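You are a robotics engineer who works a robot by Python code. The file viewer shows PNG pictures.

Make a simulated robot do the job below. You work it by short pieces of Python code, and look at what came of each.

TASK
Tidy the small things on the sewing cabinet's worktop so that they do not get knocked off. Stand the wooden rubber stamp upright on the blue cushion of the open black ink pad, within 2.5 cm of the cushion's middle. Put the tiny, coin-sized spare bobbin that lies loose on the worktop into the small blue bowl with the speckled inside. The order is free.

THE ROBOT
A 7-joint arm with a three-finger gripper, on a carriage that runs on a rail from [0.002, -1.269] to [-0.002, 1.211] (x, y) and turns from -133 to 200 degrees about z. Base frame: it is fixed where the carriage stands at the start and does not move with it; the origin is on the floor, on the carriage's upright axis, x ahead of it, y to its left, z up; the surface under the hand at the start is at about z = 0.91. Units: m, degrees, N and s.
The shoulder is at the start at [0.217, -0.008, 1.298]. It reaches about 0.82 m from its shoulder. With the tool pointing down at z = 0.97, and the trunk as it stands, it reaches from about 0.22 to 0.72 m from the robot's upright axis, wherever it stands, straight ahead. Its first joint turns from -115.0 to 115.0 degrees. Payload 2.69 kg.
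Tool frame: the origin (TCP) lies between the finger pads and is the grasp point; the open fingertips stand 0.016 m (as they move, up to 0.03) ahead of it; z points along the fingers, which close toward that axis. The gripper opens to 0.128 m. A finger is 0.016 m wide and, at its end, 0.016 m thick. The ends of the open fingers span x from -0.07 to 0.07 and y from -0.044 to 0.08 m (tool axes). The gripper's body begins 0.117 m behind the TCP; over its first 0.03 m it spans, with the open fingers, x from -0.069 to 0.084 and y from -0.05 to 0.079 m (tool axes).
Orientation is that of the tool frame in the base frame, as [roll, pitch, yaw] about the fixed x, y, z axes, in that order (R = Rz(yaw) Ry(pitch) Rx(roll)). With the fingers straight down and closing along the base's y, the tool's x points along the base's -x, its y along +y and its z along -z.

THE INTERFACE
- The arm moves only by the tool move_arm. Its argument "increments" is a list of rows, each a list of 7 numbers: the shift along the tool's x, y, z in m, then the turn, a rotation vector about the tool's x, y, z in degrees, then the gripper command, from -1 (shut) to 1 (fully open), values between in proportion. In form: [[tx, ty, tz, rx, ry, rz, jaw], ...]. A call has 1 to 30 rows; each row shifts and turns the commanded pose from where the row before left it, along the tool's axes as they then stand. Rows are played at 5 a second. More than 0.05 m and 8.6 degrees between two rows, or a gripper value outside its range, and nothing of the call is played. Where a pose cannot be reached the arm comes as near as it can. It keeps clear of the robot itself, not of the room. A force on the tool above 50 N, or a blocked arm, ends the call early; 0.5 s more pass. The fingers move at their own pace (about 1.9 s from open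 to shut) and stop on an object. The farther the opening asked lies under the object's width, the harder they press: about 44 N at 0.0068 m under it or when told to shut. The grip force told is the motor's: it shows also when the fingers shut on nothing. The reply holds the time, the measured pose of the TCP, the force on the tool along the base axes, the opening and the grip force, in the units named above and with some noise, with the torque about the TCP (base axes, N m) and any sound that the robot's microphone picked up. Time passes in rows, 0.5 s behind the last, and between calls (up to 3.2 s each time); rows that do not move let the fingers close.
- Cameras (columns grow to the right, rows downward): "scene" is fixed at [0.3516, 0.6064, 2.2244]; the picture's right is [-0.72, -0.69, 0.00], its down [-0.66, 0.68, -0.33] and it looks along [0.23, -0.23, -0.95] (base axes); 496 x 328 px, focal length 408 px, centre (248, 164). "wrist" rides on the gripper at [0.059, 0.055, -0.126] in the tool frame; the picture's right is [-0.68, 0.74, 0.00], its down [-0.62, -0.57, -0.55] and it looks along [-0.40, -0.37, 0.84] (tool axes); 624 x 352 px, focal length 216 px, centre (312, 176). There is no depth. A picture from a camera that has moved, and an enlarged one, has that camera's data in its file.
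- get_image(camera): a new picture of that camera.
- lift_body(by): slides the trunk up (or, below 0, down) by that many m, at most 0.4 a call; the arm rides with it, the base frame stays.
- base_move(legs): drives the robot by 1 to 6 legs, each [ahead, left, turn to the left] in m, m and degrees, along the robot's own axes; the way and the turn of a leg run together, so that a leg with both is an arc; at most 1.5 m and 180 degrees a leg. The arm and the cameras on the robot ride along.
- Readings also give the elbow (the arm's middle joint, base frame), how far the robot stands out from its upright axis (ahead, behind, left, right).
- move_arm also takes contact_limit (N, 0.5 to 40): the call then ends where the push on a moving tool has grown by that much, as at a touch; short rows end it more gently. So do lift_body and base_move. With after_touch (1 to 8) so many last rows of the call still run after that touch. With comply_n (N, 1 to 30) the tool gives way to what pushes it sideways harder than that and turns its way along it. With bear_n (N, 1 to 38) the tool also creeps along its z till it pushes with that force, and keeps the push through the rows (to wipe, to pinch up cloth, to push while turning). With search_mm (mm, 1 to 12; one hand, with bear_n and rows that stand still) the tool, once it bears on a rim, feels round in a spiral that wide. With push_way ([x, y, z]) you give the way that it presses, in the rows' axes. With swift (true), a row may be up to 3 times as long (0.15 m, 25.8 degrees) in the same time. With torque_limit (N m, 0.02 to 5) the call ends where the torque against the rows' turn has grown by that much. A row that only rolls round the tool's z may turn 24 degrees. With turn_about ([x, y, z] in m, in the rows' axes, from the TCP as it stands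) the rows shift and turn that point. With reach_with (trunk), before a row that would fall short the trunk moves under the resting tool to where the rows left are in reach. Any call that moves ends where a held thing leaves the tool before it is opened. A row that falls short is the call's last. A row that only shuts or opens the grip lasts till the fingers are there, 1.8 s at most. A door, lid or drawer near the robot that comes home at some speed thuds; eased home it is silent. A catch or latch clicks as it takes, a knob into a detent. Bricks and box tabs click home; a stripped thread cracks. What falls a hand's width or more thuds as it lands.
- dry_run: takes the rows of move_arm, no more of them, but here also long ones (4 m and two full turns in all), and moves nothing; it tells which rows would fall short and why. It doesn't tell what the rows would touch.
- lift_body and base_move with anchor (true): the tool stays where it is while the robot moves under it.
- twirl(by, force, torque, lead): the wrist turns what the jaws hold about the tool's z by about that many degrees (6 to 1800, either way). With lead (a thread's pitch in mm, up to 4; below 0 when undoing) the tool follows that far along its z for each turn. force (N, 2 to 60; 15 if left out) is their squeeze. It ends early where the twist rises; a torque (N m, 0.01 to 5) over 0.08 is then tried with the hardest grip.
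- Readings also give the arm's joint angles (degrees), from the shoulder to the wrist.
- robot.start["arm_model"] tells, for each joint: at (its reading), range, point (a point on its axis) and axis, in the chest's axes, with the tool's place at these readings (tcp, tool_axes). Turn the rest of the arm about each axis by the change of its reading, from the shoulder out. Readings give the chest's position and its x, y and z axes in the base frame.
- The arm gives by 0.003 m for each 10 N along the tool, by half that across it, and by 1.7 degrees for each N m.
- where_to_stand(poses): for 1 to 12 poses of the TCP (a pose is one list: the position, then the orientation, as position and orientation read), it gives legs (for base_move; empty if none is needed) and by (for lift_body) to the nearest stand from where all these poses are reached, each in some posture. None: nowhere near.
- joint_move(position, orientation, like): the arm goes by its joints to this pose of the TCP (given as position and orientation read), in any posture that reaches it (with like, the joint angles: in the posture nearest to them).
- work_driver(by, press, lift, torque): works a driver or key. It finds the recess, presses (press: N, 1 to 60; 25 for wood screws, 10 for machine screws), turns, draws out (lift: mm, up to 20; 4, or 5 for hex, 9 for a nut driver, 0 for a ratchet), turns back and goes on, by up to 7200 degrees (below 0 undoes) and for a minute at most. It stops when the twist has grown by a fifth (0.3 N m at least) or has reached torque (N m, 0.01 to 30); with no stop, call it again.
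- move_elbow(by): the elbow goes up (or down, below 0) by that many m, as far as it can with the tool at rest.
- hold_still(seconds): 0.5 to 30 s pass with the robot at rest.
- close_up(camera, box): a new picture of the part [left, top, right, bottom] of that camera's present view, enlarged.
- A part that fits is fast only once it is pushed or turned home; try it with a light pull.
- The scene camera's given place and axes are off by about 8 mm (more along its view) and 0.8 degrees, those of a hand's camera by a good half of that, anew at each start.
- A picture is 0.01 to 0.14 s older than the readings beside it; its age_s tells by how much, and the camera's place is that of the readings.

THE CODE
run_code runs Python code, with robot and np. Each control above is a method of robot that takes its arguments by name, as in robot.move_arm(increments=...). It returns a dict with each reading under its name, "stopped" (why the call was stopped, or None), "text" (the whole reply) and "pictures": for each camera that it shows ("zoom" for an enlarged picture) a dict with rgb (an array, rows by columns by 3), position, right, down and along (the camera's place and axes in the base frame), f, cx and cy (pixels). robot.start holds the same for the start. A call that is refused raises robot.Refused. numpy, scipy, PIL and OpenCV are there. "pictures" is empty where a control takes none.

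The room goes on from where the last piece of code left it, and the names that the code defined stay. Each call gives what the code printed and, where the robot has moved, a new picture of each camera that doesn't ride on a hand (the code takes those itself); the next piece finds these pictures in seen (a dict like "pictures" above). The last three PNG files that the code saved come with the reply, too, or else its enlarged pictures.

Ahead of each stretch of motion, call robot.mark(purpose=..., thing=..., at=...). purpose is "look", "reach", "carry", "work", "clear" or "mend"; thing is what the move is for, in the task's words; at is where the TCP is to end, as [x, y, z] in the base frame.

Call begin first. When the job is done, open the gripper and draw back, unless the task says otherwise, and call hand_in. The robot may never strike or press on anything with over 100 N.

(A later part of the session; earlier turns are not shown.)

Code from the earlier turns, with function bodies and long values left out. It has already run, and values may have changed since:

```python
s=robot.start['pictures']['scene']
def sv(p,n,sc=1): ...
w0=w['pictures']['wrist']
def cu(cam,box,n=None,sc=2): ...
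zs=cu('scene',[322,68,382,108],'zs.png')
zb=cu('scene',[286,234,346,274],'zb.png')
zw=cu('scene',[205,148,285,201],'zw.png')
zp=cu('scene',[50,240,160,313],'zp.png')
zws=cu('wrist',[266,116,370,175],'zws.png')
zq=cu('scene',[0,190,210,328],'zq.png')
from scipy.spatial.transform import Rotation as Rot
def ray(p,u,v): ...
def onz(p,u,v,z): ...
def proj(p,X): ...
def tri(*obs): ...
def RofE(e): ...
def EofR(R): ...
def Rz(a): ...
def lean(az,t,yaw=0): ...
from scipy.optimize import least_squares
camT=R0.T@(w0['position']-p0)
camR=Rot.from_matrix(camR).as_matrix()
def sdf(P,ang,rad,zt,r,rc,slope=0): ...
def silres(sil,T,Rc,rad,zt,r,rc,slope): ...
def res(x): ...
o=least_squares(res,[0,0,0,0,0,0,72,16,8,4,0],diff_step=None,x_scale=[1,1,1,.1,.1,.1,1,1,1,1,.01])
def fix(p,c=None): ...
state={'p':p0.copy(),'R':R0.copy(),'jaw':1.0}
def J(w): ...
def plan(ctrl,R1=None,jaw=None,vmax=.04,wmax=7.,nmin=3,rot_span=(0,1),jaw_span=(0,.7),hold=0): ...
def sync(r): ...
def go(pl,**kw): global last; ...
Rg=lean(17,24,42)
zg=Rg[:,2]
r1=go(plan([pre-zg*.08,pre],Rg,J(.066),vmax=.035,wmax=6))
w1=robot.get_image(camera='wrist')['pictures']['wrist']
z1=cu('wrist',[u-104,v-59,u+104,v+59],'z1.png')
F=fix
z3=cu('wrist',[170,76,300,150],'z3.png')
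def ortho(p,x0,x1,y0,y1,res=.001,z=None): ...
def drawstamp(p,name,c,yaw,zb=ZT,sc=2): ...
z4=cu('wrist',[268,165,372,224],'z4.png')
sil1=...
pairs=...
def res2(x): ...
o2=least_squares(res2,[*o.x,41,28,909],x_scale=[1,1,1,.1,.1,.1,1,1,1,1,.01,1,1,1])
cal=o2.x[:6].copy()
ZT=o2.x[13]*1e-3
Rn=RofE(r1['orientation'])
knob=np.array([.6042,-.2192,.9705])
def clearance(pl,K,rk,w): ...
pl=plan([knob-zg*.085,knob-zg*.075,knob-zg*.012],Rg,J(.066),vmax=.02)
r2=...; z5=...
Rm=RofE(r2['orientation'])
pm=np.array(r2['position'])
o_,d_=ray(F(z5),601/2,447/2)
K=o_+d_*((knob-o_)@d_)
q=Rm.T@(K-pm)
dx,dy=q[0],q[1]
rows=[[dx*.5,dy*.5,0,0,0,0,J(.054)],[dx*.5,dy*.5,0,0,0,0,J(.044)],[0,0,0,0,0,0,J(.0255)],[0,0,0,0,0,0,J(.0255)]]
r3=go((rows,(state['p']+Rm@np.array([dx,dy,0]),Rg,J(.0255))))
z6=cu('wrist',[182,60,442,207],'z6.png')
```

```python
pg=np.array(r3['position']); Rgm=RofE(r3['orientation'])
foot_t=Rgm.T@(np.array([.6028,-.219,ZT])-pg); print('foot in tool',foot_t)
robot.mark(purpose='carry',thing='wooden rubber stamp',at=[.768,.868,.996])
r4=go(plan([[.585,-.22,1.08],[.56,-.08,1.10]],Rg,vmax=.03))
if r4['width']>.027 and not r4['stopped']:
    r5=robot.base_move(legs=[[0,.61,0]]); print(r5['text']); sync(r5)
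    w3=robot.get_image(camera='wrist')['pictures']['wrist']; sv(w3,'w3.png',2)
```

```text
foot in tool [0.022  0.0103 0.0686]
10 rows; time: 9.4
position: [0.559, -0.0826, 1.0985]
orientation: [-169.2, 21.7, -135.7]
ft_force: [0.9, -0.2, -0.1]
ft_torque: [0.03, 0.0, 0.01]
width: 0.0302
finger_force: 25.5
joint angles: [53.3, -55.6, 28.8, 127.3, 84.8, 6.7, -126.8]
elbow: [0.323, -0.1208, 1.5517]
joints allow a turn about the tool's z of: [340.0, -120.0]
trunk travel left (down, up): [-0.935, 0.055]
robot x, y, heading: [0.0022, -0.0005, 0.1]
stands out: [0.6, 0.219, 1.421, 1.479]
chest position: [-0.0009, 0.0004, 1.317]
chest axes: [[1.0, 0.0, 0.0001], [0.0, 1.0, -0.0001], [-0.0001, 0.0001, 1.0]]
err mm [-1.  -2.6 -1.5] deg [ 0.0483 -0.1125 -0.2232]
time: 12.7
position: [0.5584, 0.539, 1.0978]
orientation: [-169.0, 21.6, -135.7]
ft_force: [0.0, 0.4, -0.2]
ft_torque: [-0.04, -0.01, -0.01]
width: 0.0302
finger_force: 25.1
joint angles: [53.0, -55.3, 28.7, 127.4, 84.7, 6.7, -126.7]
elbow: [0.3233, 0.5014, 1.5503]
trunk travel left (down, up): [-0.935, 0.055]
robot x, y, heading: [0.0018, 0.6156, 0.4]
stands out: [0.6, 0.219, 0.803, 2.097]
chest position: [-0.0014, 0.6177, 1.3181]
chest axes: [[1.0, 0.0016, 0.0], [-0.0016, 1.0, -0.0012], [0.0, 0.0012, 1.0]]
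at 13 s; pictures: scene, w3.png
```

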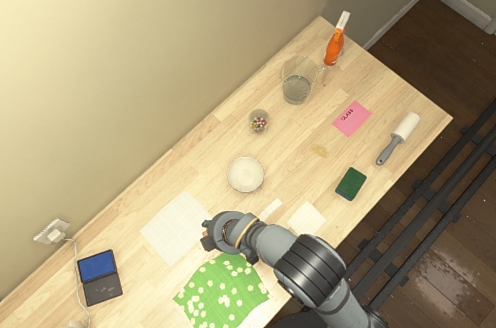

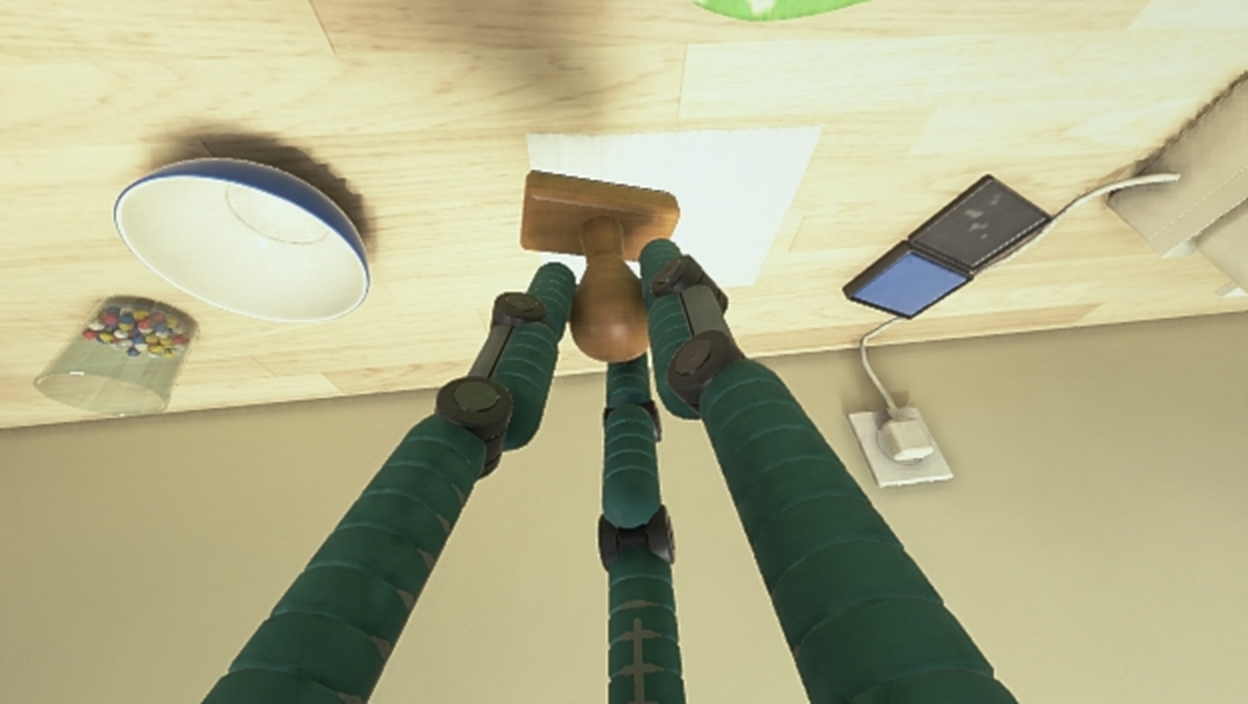

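```python
z8=cu('wrist',[396,80,552,168],'z8.png')
z9=cu('wrist',[34,70,210,170],'z9.png')
z10=cu('wrist',[416,30,624,160],'z10.png')
print({k:v for k,v in z10.items() if k!='rgb'})
```

```text
{'position': array([0.4352, 0.5253, 1.1825]), 'right': array([-0.019 ,  0.9929,  0.1171]), 'down': array([ 0.5537, -0.087 ,  0.8281]), 'along': array([ 0.8325,  0.0806, -0.5482]), 'f': 586.2, 'cx': -220.8, 'cy': 395.3, 'age_s': 0.05}
at 13 s; pictures: z8.png, z9.png, z10.png
```

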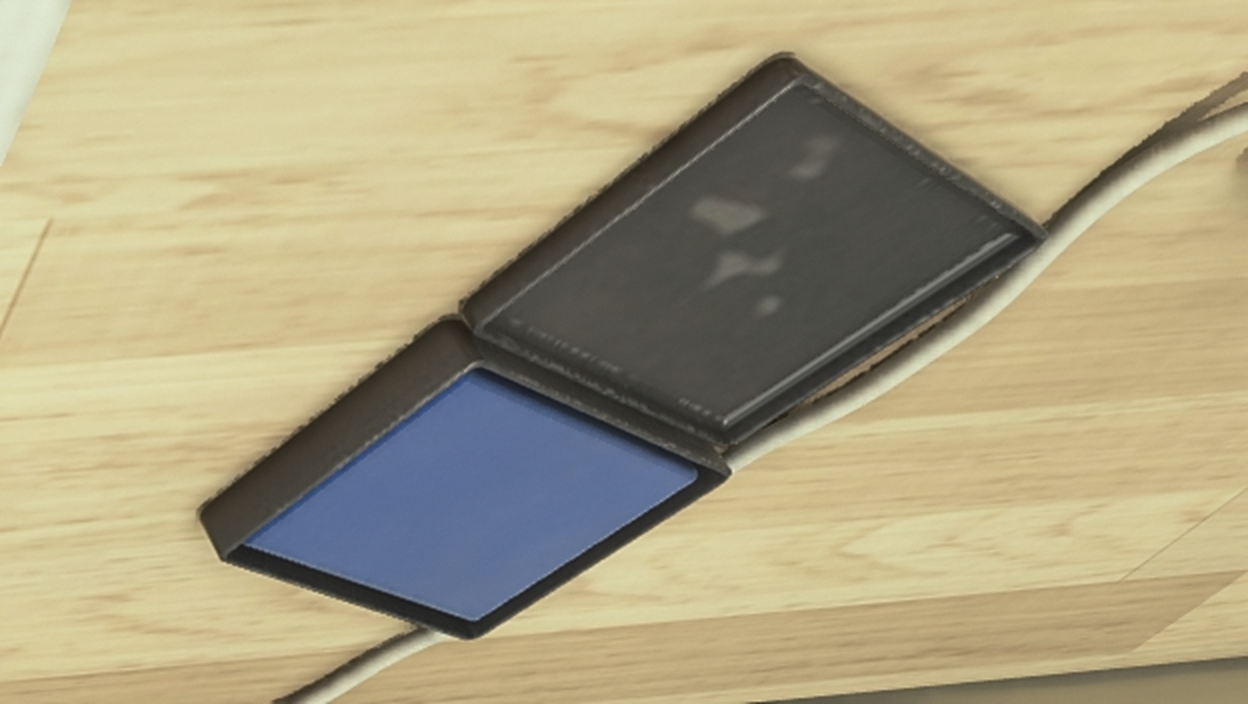

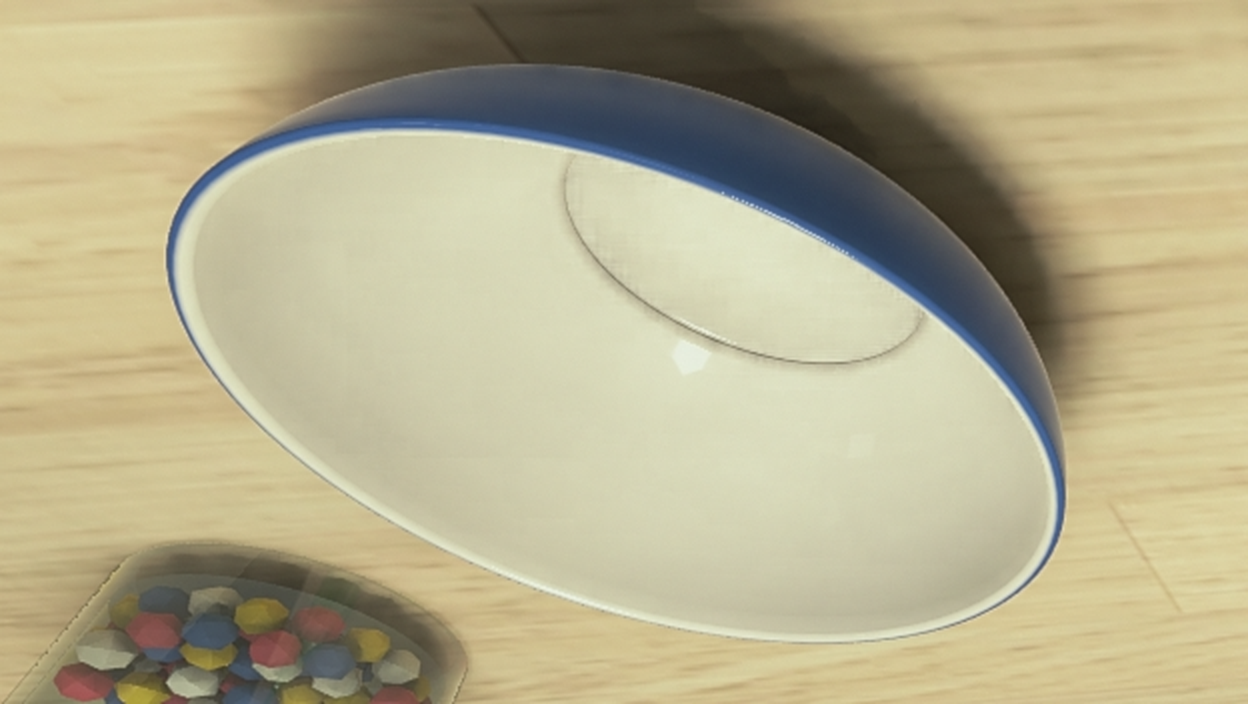

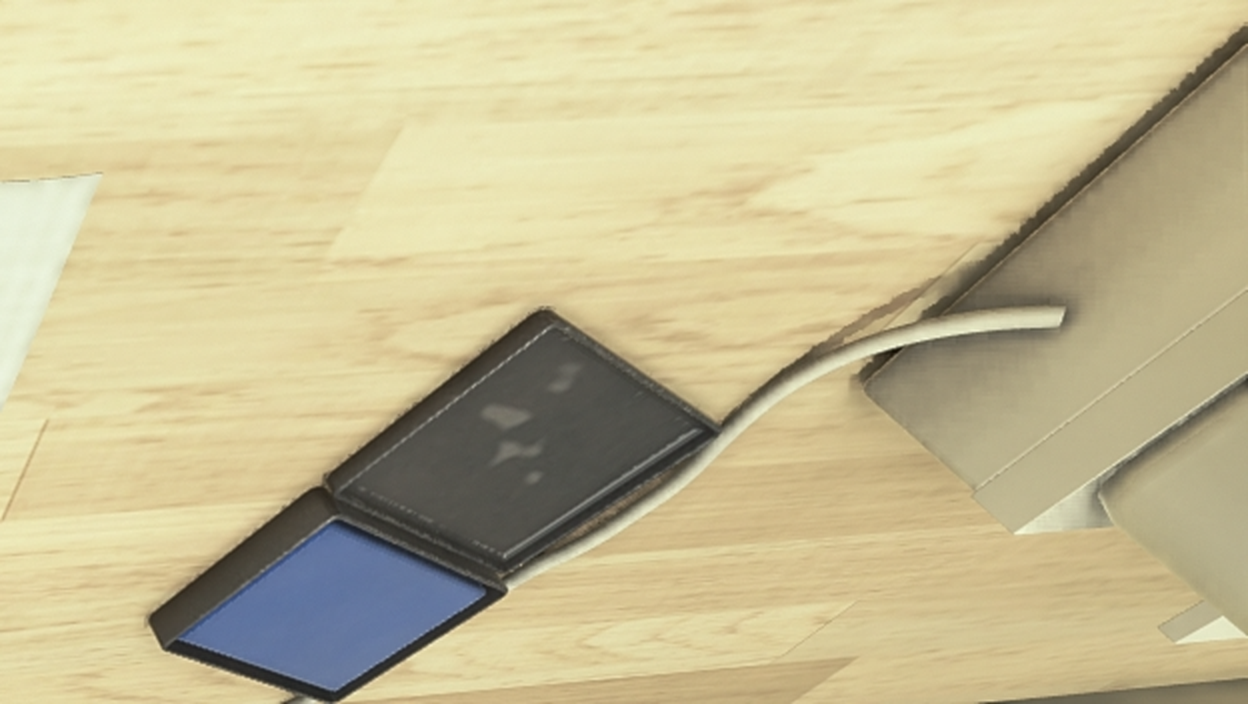

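```python
tab=[((zs,549,527),(w1,624,129)),((zs,42,286),(z1,753,432)),((s,996*2/3,371*2/3),(w1,871,117)),((s,1114*2/3,342*2/3),(w0,574,207)),((s,1046*2/3,410*2/3),(w0,666,113)),
((s,1359*2/3,353*2/3),(w0,294,176)),((zs,310,333),(z1,627,287)),((zp,912,128),(z10,47,420)),((zp,834,44),(z10,4,522)),((zq,810,370),(z10,103,173)),((zq,660,200),(w3,756,285)),((s,652*2/3,668*2/3),(w3,527,133)),((zw,216,260),(z9,474,5))]
free=[((zp,260,196),(z8,478,623)),((zp,298,374),(z8,701,473)),((zp,421,451),(z8,768,304))]
def sfix(p,c=None):
    c=scal if c is None else c
    q=dict(p); R=Rot.from_rotvec(c[3:6],degrees=True).as_matrix()
    q['position']=p['position']+c[:3]*1e-3
    for k in('right','down','along'): q[k]=R@p[k]
    return q
def rs(x):
    e=[(onz(sfix(a[0],x),a[1]/2,a[2]/2,ZT)-onz(F(b[0]),b[1]/2,b[2]/2,ZT))[:2]/.002 for a,b in tab]
    return np.r_[np.ravel(e),x[:2]/8,x[2]/16,x[3:]/.8]
os_=least_squares(rs,np.zeros(6),loss='soft_l1'); scal=os_.x; print(scal,np.round(os_.fun,1))
S=sfix
for a,b in free: print(tri((S(a[0]),a[1]/2,a[2]/2),(F(b[0]),b[1]/2,b[2]/2)))
P=[onz(S(zp),u/2,v/2,.922) for u,v in [(260,196),(544,98),(586,272),(298,374)]]; print(P,np.mean(P,0),np.degrees(np.arctan2(*(P[0]-P[1])[1::-1])))
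print('wrist cushion',[onz(F(z8),u/2,v/2,.922) for u,v in [(478,623),(243,544),(478,370),(701,473)]])
print('bobbin',onz(S(zb),504/2,337/2,.92))
print('bowl',onz(S(zw),502/2,328/2,.96),onz(S(zw),504/2,377/2,.915))
print('machine',onz(F(z10),862/2,372/2,ZT),onz(F(z10),1246/2,30/2,ZT))
rim=[(167,262),(180,205),(240,148),(330,121),(420,118),(560,137),(700,182),(850,255),(960,333),(1035,420),(1065,495),(1045,565),(970,620),(830,642),(700,632),(560,598),(400,527),(270,437),(195,345)]
rims=[(271,328),(502,104),(734,330),(502,554),(338,170),(668,172)]
fl=[(570,157),(565,195),(590,252),(650,305),(740,348),(830,363),(890,350),(922,318)]
fls=[(401,377),(504,278),(608,377),(504,477)]
def circ(obs,x0):
    f=lambda x:[np.linalg.norm(onz(p,u/2,v/2,x[2])[:2]-x[:2])-x[3] for p,pts in obs for u,v in pts]
    r=least_squares(f,x0); return r.x,np.abs(r.fun).max()
print('rim',circ([(F(z9),rim),(S(zw),rims)],[.64,.34,.96,.06]),'floor',circ([(F(z9),fl),(S(zw),fls)],[.64,.34,.92,.03]))
e=[onz(F(z6),u/2,v/2,ZT) for u,v in [(403,119),(733,171)]]; print('stamp yaw at grip',np.degrees(np.arctan2(*(e[1]-e[0])[1::-1])))
e=[onz(F(z5),u/2,v/2,ZT) for u,v in [(411,78),(738,155)]]; print('stamp yaw before',np.degrees(np.arctan2(*(e[1]-e[0])[1::-1])))
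z11=cu('wrist',[182,60,442,207],'z11.png')
```

```text
[ -2.0241  -2.2522 -19.5082   0.322   -0.3679   0.6523] [-0.4  0.   0.3  0.5 -1.1 -1.8 -0.6  0.5  0.7 -2.3  0.  -0.3 -0.4  0.3
 -0.1  0.6 -0.5  0.1  0.8 -0.5 -1.5 -0.9  2.2  0.5 63.4 25.5 -0.3 -0.3
 -1.2  0.4 -0.5  0.8]
(array([0.8151, 0.8886, 0.925 ]), [0.0001, 0.0001])
(array([0.76  , 0.9161, 0.9231]), [0.0004, 0.0004])
(array([0.7137, 0.9051, 0.9122]), [0.0002, 0.0002])
[array([0.8161, 0.8894, 0.922 ]), array([0.7724, 0.7999, 0.922 ]), array([0.7166, 0.8268, 0.922 ]), array([0.76  , 0.9166, 0.922 ])] [0.7663 0.8582 0.922 ] 63.96107313708813
wrist cushion [array([0.8197, 0.8928, 0.922 ]), array([0.775 , 0.8015, 0.922 ]), array([0.7181, 0.8304, 0.922 ]), array([0.7617, 0.9175, 0.922 ])]
bobbin [0.3094 0.3592 0.92  ]
bowl [0.639  0.3373 0.96  ] [0.6395 0.337  0.915 ]
machine [0.6799 0.997  0.9098] [0.5774 0.9973 0.9098]
rim (array([0.6369, 0.3362, 0.9663, 0.0594]), np.float64(0.002136446124441853)) floor (array([0.6372, 0.3364, 0.9189, 0.0276]), np.float64(0.0019351961361807786))
stamp yaw at grip 75.59287193435351
stamp yaw before 71.44284829755631
at 13 s; pictures: z11.png
```

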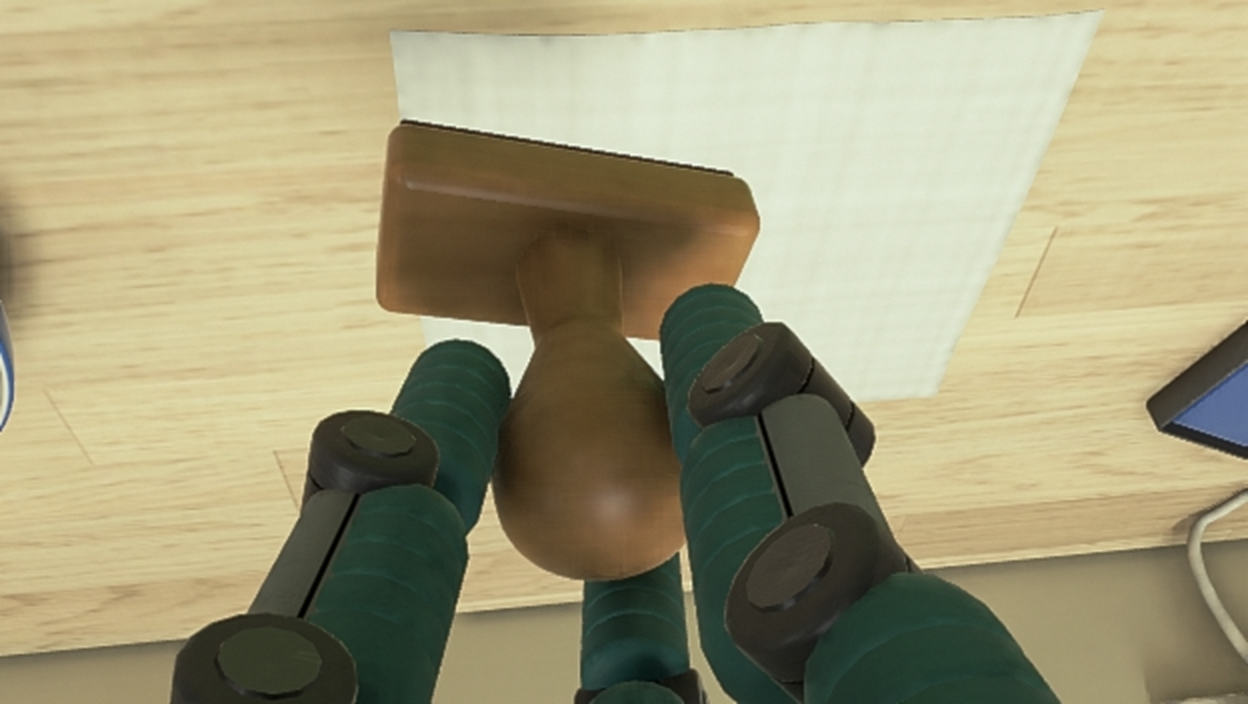

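```python
pad=np.array([.766,.858,.924]); Rp=Rz(-10)@Rgm
tcp_set=pad-Rp@foot_t; print(tcp_set)
pl=plan([[.66,.74,1.10],tcp_set+[-.005,-.005,.10],tcp_set+[0,0,.022]],Rp,vmax=.035)
dr=robot.dry_run(increments=pl[0]+[[*(Rp.T@[0,0,-.03]),0,0,0,state['jaw']]]); print(dr['text'])
if 'every row is in reach' in dr['text']:
    robot.mark(purpose='carry',thing='wooden rubber stamp',at=tcp_set.tolist())
    r6=go(pl)
    w4=robot.get_image(camera='wrist')['pictures']['wrist']; sv(w4,'w4.png',2)
    z12=cu('wrist',[172,20,452,178],'z12.png')
    z13=cu('scene',[50,240,160,313],'z13.png')
```

```text
[0.7601 0.8572 0.9965]
every row is in reach
16 rows; time: 16.3
position: [0.7601, 0.8558, 1.019]
orientation: [-169.2, 21.6, -146.1]
ft_force: [-0.5, 0.5, -0.1]
ft_torque: [-0.02, 0.01, 0.01]
width: 0.0302
finger_force: 25.5
joint angles: [-37.0, 21.1, 67.1, 62.6, -16.8, 31.0, -16.6]
elbow: [0.4516, 0.7897, 1.3966]
joints allow a turn about the tool's z of: [210.0, -170.0]
trunk travel left (down, up): [-0.935, 0.055]
robot x, y, heading: [-0.0006, 0.6168, 0.1]
stands out: [0.801, 0.218, 0.804, 2.096]
chest position: [-0.0008, 0.6165, 1.316]
chest axes: [[1.0, 0.0016, -0.0001], [-0.0016, 1.0, -0.0002], [0.0001, 0.0002, 1.0]]
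err mm [ 0.026  -1.4171  0.493 ] deg [ 0.063   0.1792 -0.1286]
at 16 s; pictures: scene, w4.png, z12.png, z13.png
```

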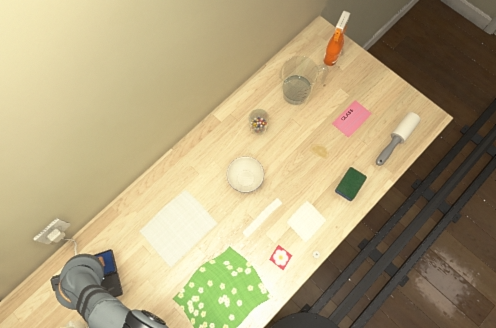

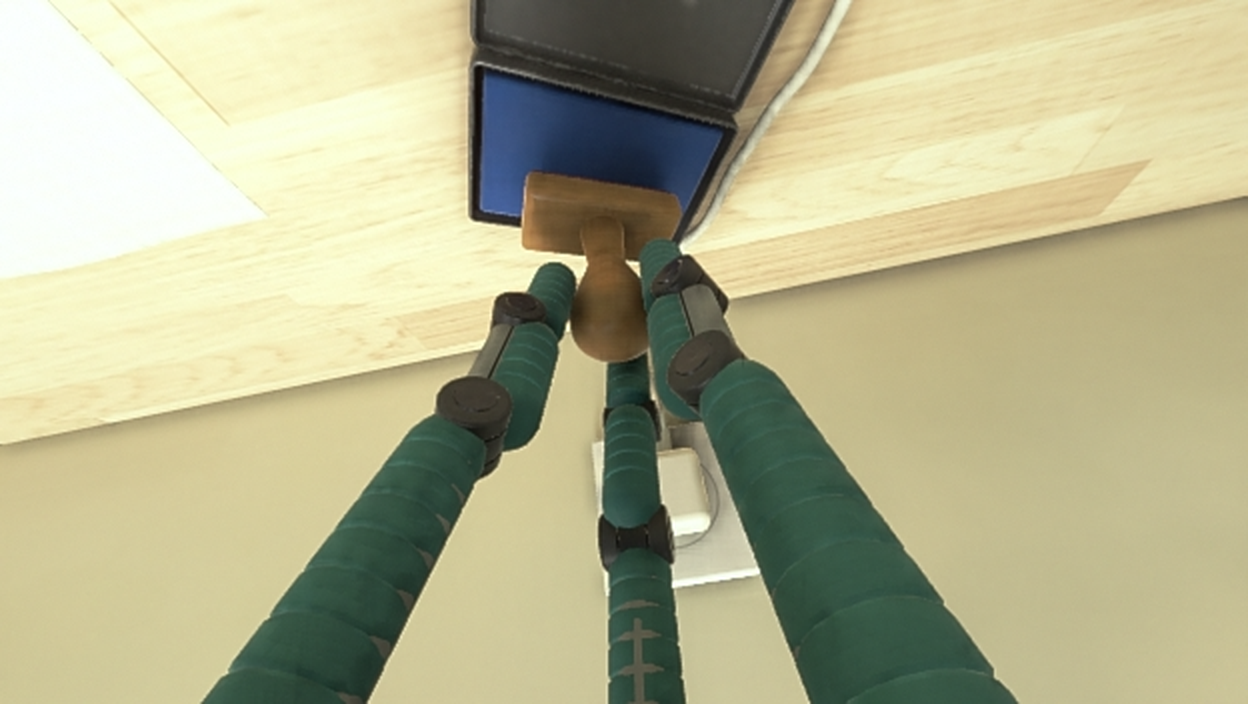

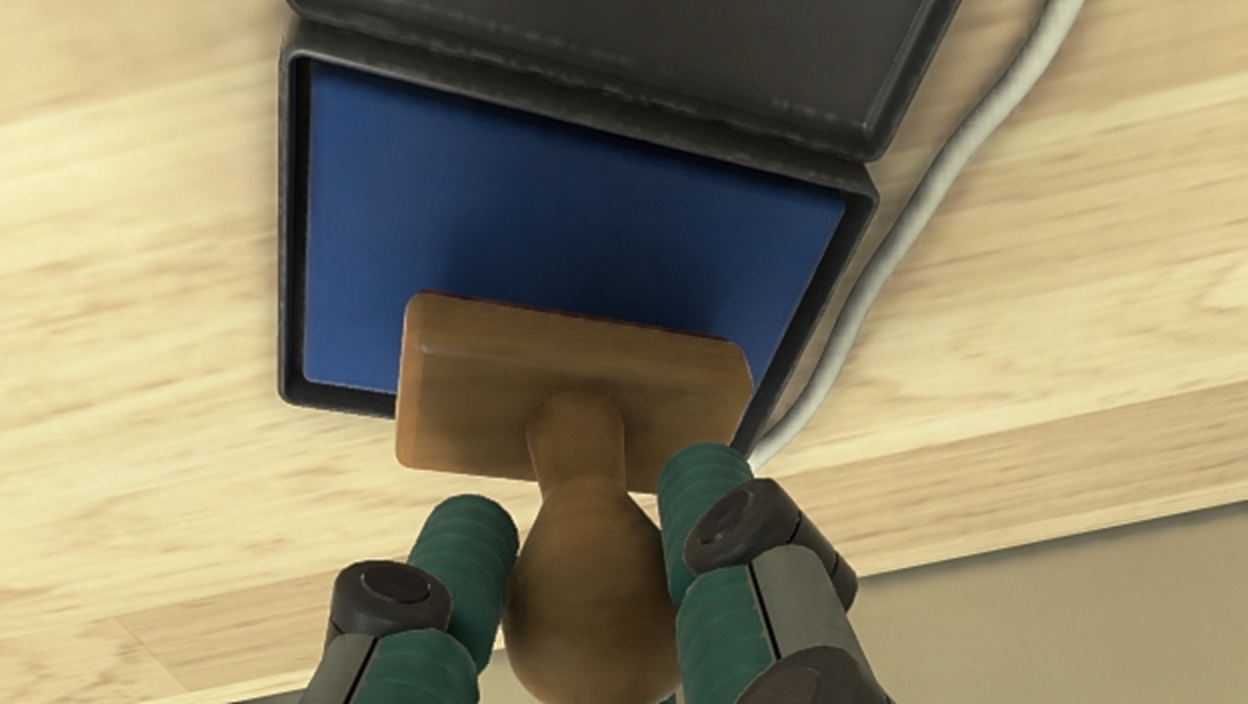

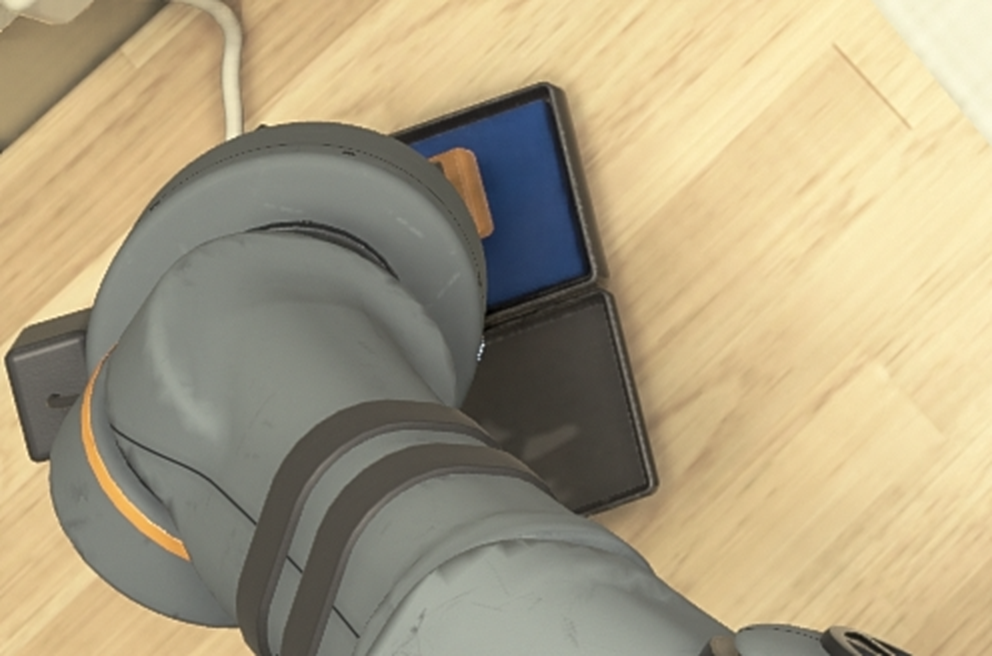

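```python
a=onz(F(z12),302/2,382/2,.924); b=onz(F(z12),848/2,197/2,.924); c=(a+b)/2
foot=np.array(r6['position'])+RofE(r6['orientation'])@foot_t
print(a,b,c,foot)
dxy=(c-foot)[:2]
assert np.linalg.norm(dxy)<.008
sync(r6); Rc=state['R']
steps=[[dxy[0]/2,dxy[1]/2,-.005]]*2+[[0,0,-.004],[0,0,-.003]]+[[0,0,-.002]]*6
rows=[[*(Rc.T@d),0,0,0,state['jaw']] for d in steps]
r7=go((rows,(state['p']+np.sum(steps,0),Rc,state['jaw'])),contact_limit=2.5)
print('foot',np.array(r7['position'])+RofE(r7['orientation'])@foot_t)
z14=cu('wrist',[172,20,452,178],'z14.png')
```

```text
[0.7709 0.7992 0.924 ] [0.7573 0.9161 0.924 ] [0.7641 0.8577 0.924 ] [0.7659 0.8564 0.9465]
10 rows; time: 18.7
position: [0.7569, 0.8566, 0.9964]
orientation: [-169.2, 21.6, -146.1]
ft_force: [0.3, 0.1, -0.4]
ft_torque: [0.02, 0.0, 0.0]
width: 0.0302
finger_force: 25.2
joint angles: [-37.2, 21.3, 70.1, 61.9, -16.9, 28.4, -14.9]
elbow: [0.4537, 0.7892, 1.3844]
joints allow a turn about the tool's z of: [210.0, -170.0]
trunk travel left (down, up): [-0.934, 0.056]
robot x, y, heading: [-0.0006, 0.6168, 0.1]
stands out: [0.799, 0.218, 0.804, 2.096]
chest position: [-0.001, 0.6162, 1.316]
chest axes: [[1.0, 0.0015, 0.0001], [-0.0015, 1.0, 0.0], [-0.0001, 0.0, 1.0]]
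stopped in row 10: the force on the tool changed by as much as was asked; the commanded pose now lies on the row's line, as far along as the tool got
err mm [-1.3897 -0.5402  6.4   ] deg [0. 0. 0.]
foot [0.7627 0.8572 0.9239]
at 19 s; pictures: scene, z14.png
```

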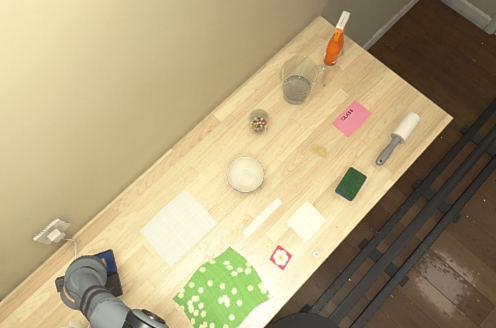

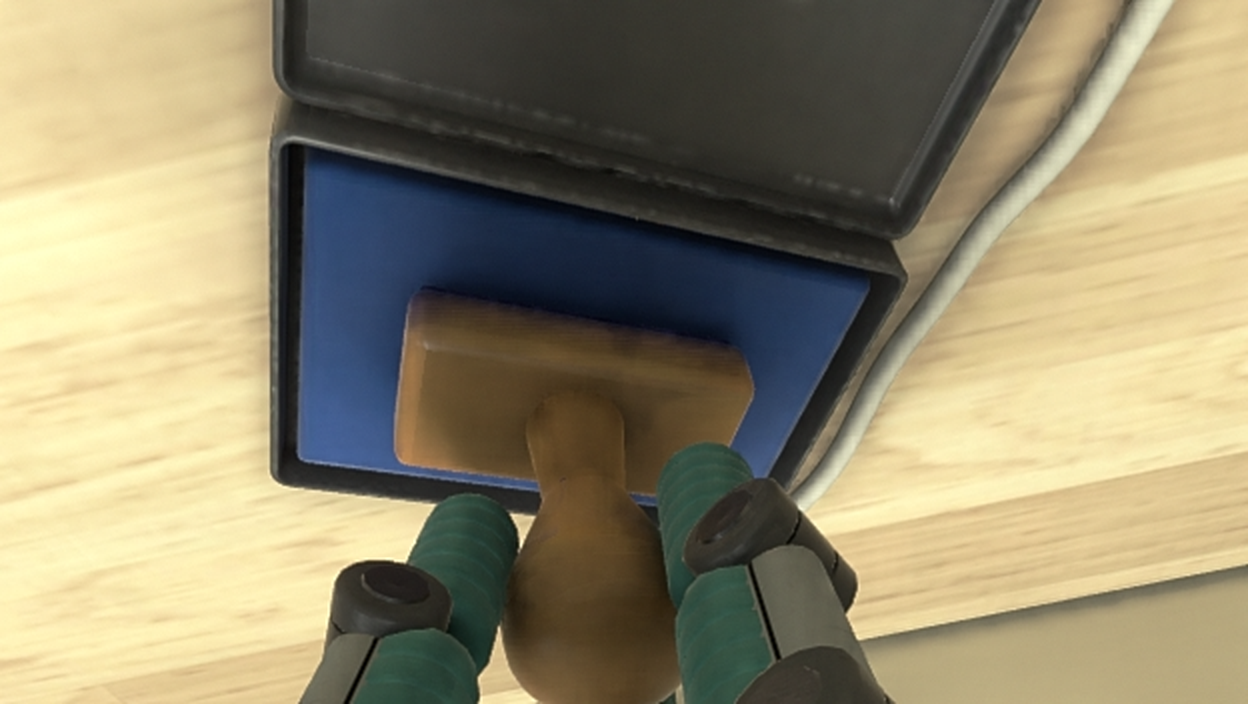

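```python
zt_=state['R'][:,2]; back=state['p']-zt_*.07
robot.mark(purpose='clear',thing='wooden rubber stamp',at=back.tolist())
jo=J(.052)
rows=[[0,0,0,0,0,0,J(.036)],[0,0,0,0,0,0,jo]]+[[0,0,-d,0,0,0,jo] for d in (.008,.018,.024,.02)]
r8=go((rows,(back,state['R'],jo)))
z15=cu('wrist',[172,20,452,178],'z15.png')
zb2=cu('scene',[286,234,346,274],'zb2.png')
```

```text
6 rows; time: 21.0
position: [0.7302, 0.8537, 1.0603]
orientation: [-169.4, 21.9, -146.3]
ft_force: [0.0, -0.8, -0.1]
ft_torque: [-0.03, 0.04, 0.0]
width: 0.0522
finger_force: 0.1
joint angles: [-40.3, 25.0, 56.4, 76.0, -15.2, 27.6, -16.5]
elbow: [0.4289, 0.7866, 1.4503]
joints allow a turn about the tool's z of: [210.0, -170.0]
trunk travel left (down, up): [-0.934, 0.056]
robot x, y, heading: [-0.0006, 0.6168, 0.1]
stands out: [0.782, 0.219, 0.804, 2.096]
chest position: [-0.0011, 0.6164, 1.316]
chest axes: [[1.0, 0.0016, 0.0002], [-0.0016, 1.0, -0.0001], [-0.0002, 0.0001, 1.0]]
err mm [ 1.6253  0.3308 -0.0315] deg [-0.1259 -0.2603  0.2382]
at 21 s; pictures: scene, z15.png, zb2.png
```

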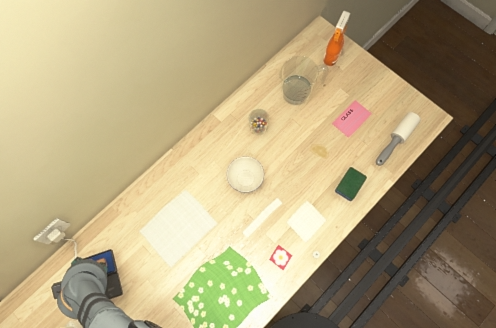

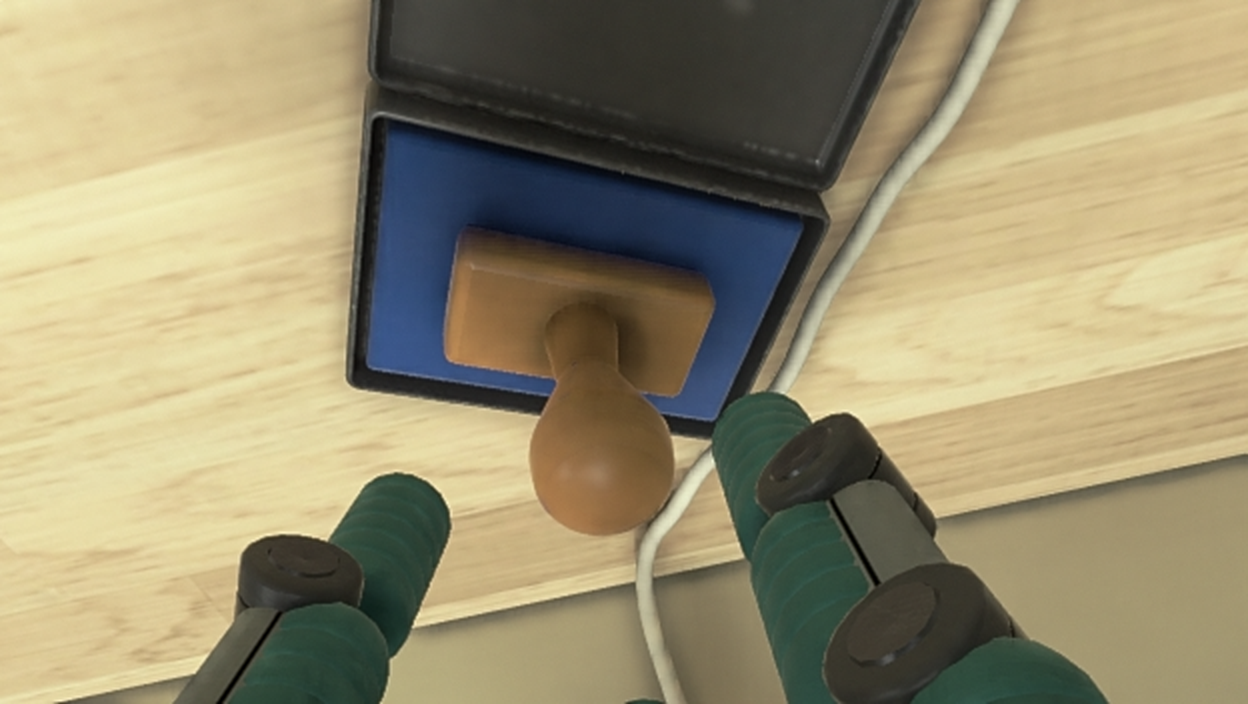

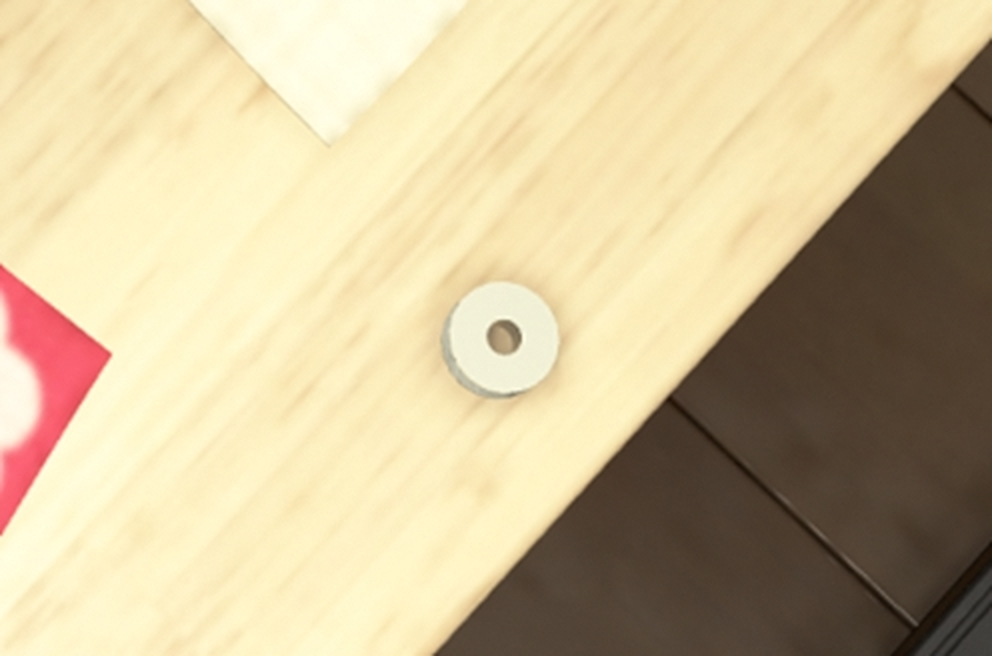

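```python
bob=np.array([.3094,.3592,ZT]); bowl=np.array([.637,.3363,.919])
C=[onz(F(z15),u/2,v/2,.924) for u,v in [(366,367),(805,216)]]; print('cushion mid',np.mean(C,0),'stem',onz(F(z15),581/2,331/2,.94))
for yaw in (32,55,72):
    Rb=lean(0,0,yaw)
    pl=plan([[.60,.62,1.11],bob+[.03,0,.19],bob+[0,0,.095]],Rb,J(.048),vmax=.045)
    ex=[[*(Rb.T@d),0,0,0,J(.048)] for d in ([0,0,-.063],[0.05,0,.1],[.278,-.023,0],[0,0,-.09])]
    print(yaw,len(pl[0]),robot.dry_run(increments=pl[0]+ex)['text'])
```

```text
cushion mid [0.7628 0.858  0.924 ] stem [0.7618 0.8574 0.94  ]
32 21 every row is in reach
55 21 every row is in reach
72 21 every row is in reach
at 21 s; pictures: scene
```

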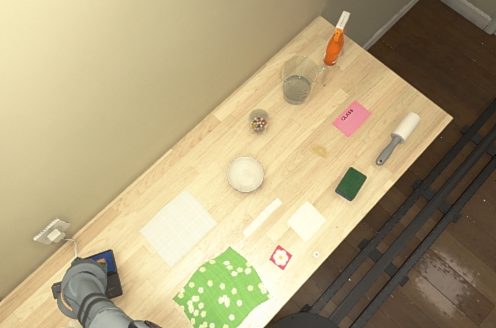

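```python
Rb=lean(0,0,72)
robot.mark(purpose='reach',thing='spare bobbin',at=(bob+[0,0,.032]).tolist())
r9=go(plan([[.60,.62,1.11],bob+[.03,0,.19],bob+[0,0,.085]],Rb,J(.048),vmax=.045))
w5=robot.get_image(camera='wrist')['pictures']['wrist']; sv(w5,'w5.png',2)
u,v=proj(F(w5),bob); print(u,v)
z16=cu('wrist',[u-78,v-44,u+78,v+44],'z16.png')
z17=cu('scene',[50,240,160,313],'z17.png')
```

```text
21 rows; time: 25.7
position: [0.3101, 0.3587, 0.9914]
orientation: [-179.7, 0.4, -108.1]
ft_force: [-0.7, -0.2, -0.7]
ft_torque: [0.01, 0.01, 0.01]
width: 0.0493
finger_force: 0.1
joint angles: [0.8, 69.4, 43.3, 132.7, 3.7, 4.8, -148.1]
elbow: [0.2913, 0.4054, 1.5]
joints allow a turn about the tool's z of: [360.0, -190.0]
trunk travel left (down, up): [-0.934, 0.056]
robot x, y, heading: [-0.0006, 0.6168, 0.1]
stands out: [0.373, 0.219, 0.804, 2.096]
chest position: [-0.0016, 0.6158, 1.3159]
chest axes: [[1.0, 0.0015, 0.0001], [-0.0015, 1.0, 0.0], [-0.0001, 0.0, 1.0]]
err mm [ 0.7   -0.5   -3.393] deg [ 0.3003 -0.3997  0.101 ]
308.2366846868131 123.57192148038456
at 26 s; pictures: scene, w5.png, z16.png, z17.png
```

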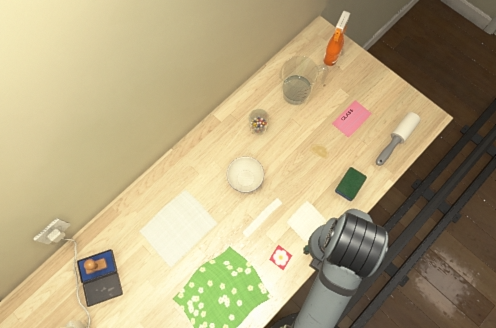

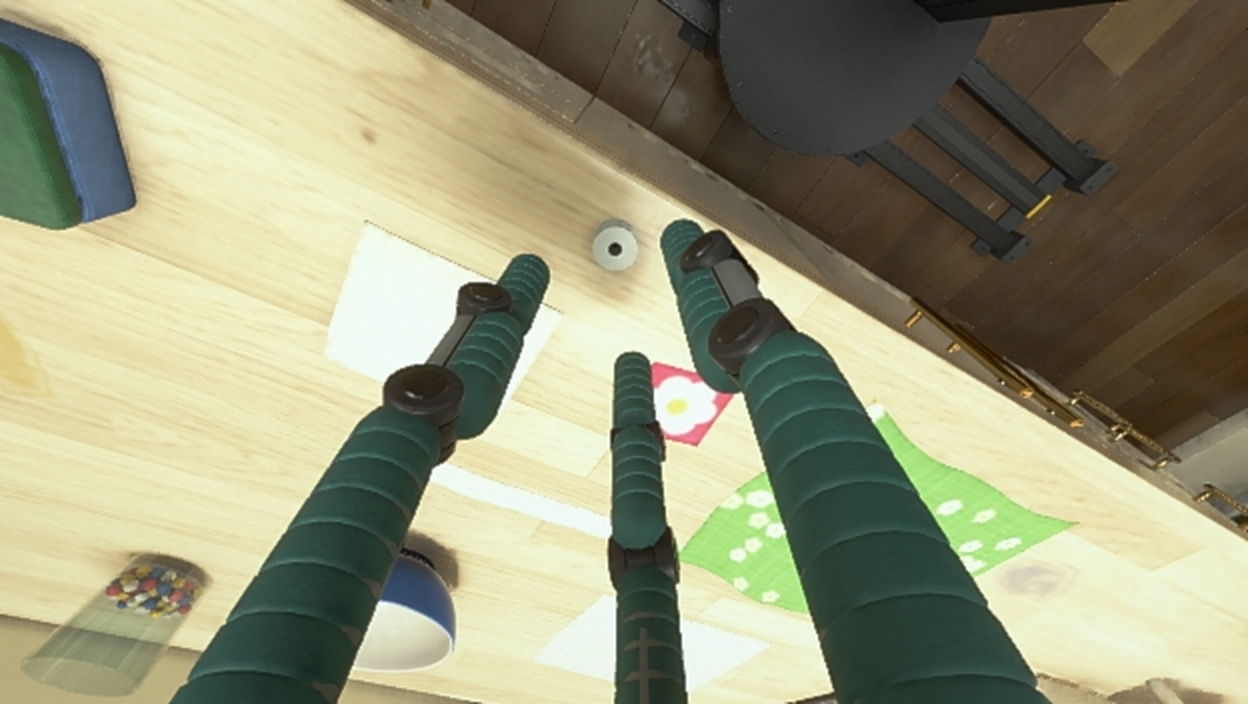

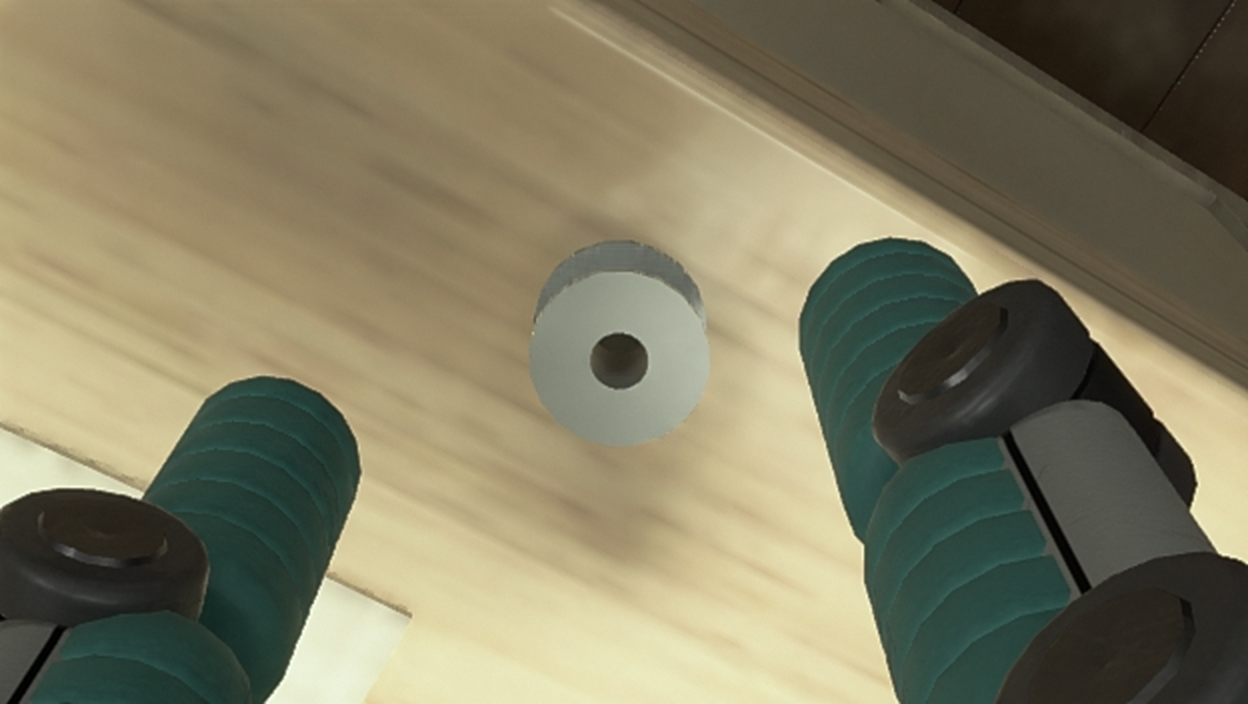

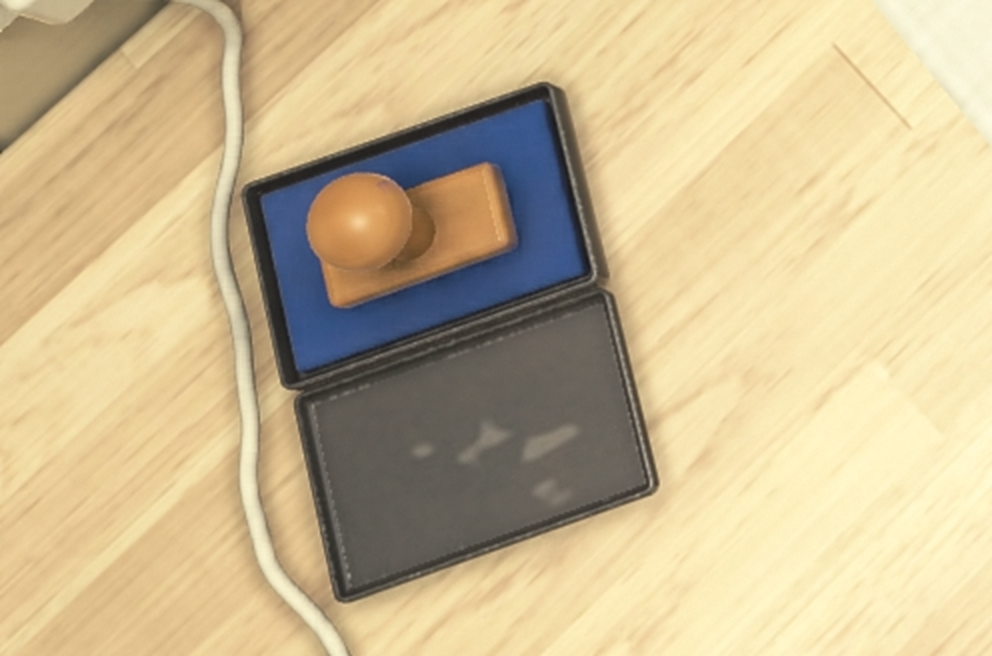

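```python
for h in (.009,.011,.013):
    c=onz(F(z16),619/2,360/2,ZT+h); e=onz(F(z16),619/2,270.5/2,ZT+h); b=onz(F(z16),620/2,239.5/2,ZT)
    print(h,c,'r top',np.linalg.norm((e-c)[:2]),'r bottom',np.linalg.norm((b-c)[:2]),'diam',np.linalg.norm(onz(F(z16),529/2,358/2,ZT+h)-onz(F(z16),710/2,358/2,ZT+h)))
print('scene diam',np.linalg.norm(onz(S(zb),449/2,337/2,.921)-onz(S(zb),559/2,337/2,.921)))
print('tri bobbin',tri((S(zb),504/2,337/2),(F(z16),619/2,360/2)))
print('tri paper',tri((S(zb),329/2,147/2),(F(z16),412/2,616/2)))
print('tri patch',tri((S(s),808/3,772/3),(F(w5),697/2,446/2)),tri((S(s),652/3,668/3),(F(w5),535/2,660/2)),tri((S(s),419/3,693/3),(F(w3),756/2,285/2)))
T=camT+cal[:3]*1e-3; Rc_=Rot.from_rotvec(np.radians(cal[3:6])).as_matrix()@camR
for w,sl in [(.0493,[(90,z16,[(840,500),(815,405),(799,345),(800,312),(811,283),(832,258),(860,242),(890,237),(920,241),(945,255),(975,292)]),(330,z16,[(145,495),(205,402),(236,381),(265,375),(296,379),(324,394),(345,416),(357,443),(360,472),(345,522),(300,630)])]),
             (.0302,[(90,z11,[(660,330),(665,310),(678,294),(697,285),(718,283),(738,289),(752,302),(763,321)]),(330,z11,[(393,410),(418,355),(434,343),(455,338),(477,342),(496,355),(507,372),(511,392)])])]:
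    r=least_squares(lambda x:np.r_[silres(sl,T,Rc_,x[0]*1e-3,x[1]*1e-3,o2.x[8]*1e-3,o2.x[9]*1e-3,o2.x[10])/.0002],[w*500+8,30]); print(w,r.x)
```

```text
0.009 [0.3076 0.3576 0.9188] r top 0.010395866046523082 r bottom 0.011132833106711424 diam 0.020821779389404153
0.011 [0.3069 0.3572 0.9208] r top 0.010287534157635836 r bottom 0.010382758075400324 diam 0.02060480249867154
0.013 [0.3063 0.3569 0.9228] r top 0.010179202268748591 r bottom 0.009632712782132326 diam 0.020387825607938975
scene diam 0.02067206157359905
tri bobbin (array([0.3091, 0.3583, 0.9145]), [0.0001, 0.0001])
tri paper (array([0.3568, 0.3529, 0.9056]), [0.0002, 0.0002])
tri patch (array([0.4052, 0.4687, 0.9094]), [0.0034, 0.0034]) (array([0.6033, 0.4814, 0.9601]), [0.029, 0.029]) (array([0.7571, 0.6968, 0.9128]), [0.0007, 0.0007])
0.0493 [32.5939 30.117 ]
0.0302 [22.621 29.757]
at 26 s; pictures: none, as the robot has not moved
```

```python
bob=np.array([.3072,.3574,ZT])
state['p']=np.array(r9['position'])
r10=go(plan([bob+[0,0,.06],bob+[0,0,.0365]],Rb,J(.042),vmax=.014))
z18=cu('wrist',[234,100,390,188],'z18.png')
```

```text
5 rows; time: 27.3
position: [0.3059, 0.3597, 0.9471]
orientation: [-179.9, 0.3, -108.1]
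ft_force: [0.1, -0.1, 0.1]
ft_torque: [-0.01, -0.03, 0.0]
width: 0.0409
finger_force: 0.1
joint angles: [-6.1, 78.2, 53.8, 125.3, 15.0, 1.5, -159.6]
elbow: [0.2919, 0.3944, 1.4577]
joints allow a turn about the tool's z of: [360.0, -190.0]
trunk travel left (down, up): [-0.934, 0.056]
robot x, y, heading: [-0.0006, 0.6168, 0.1]
stands out: [0.37, 0.219, 0.804, 2.096]
chest position: [-0.0011, 0.6166, 1.3183]
chest axes: [[1.0, 0.0016, 0.0], [-0.0016, 1.0, -0.0002], [0.0, 0.0002, 1.0]]
err mm [-1.3    2.3    0.807] deg [ 0.1003 -0.2999  0.1003]
at 27 s; pictures: scene, z18.png
```

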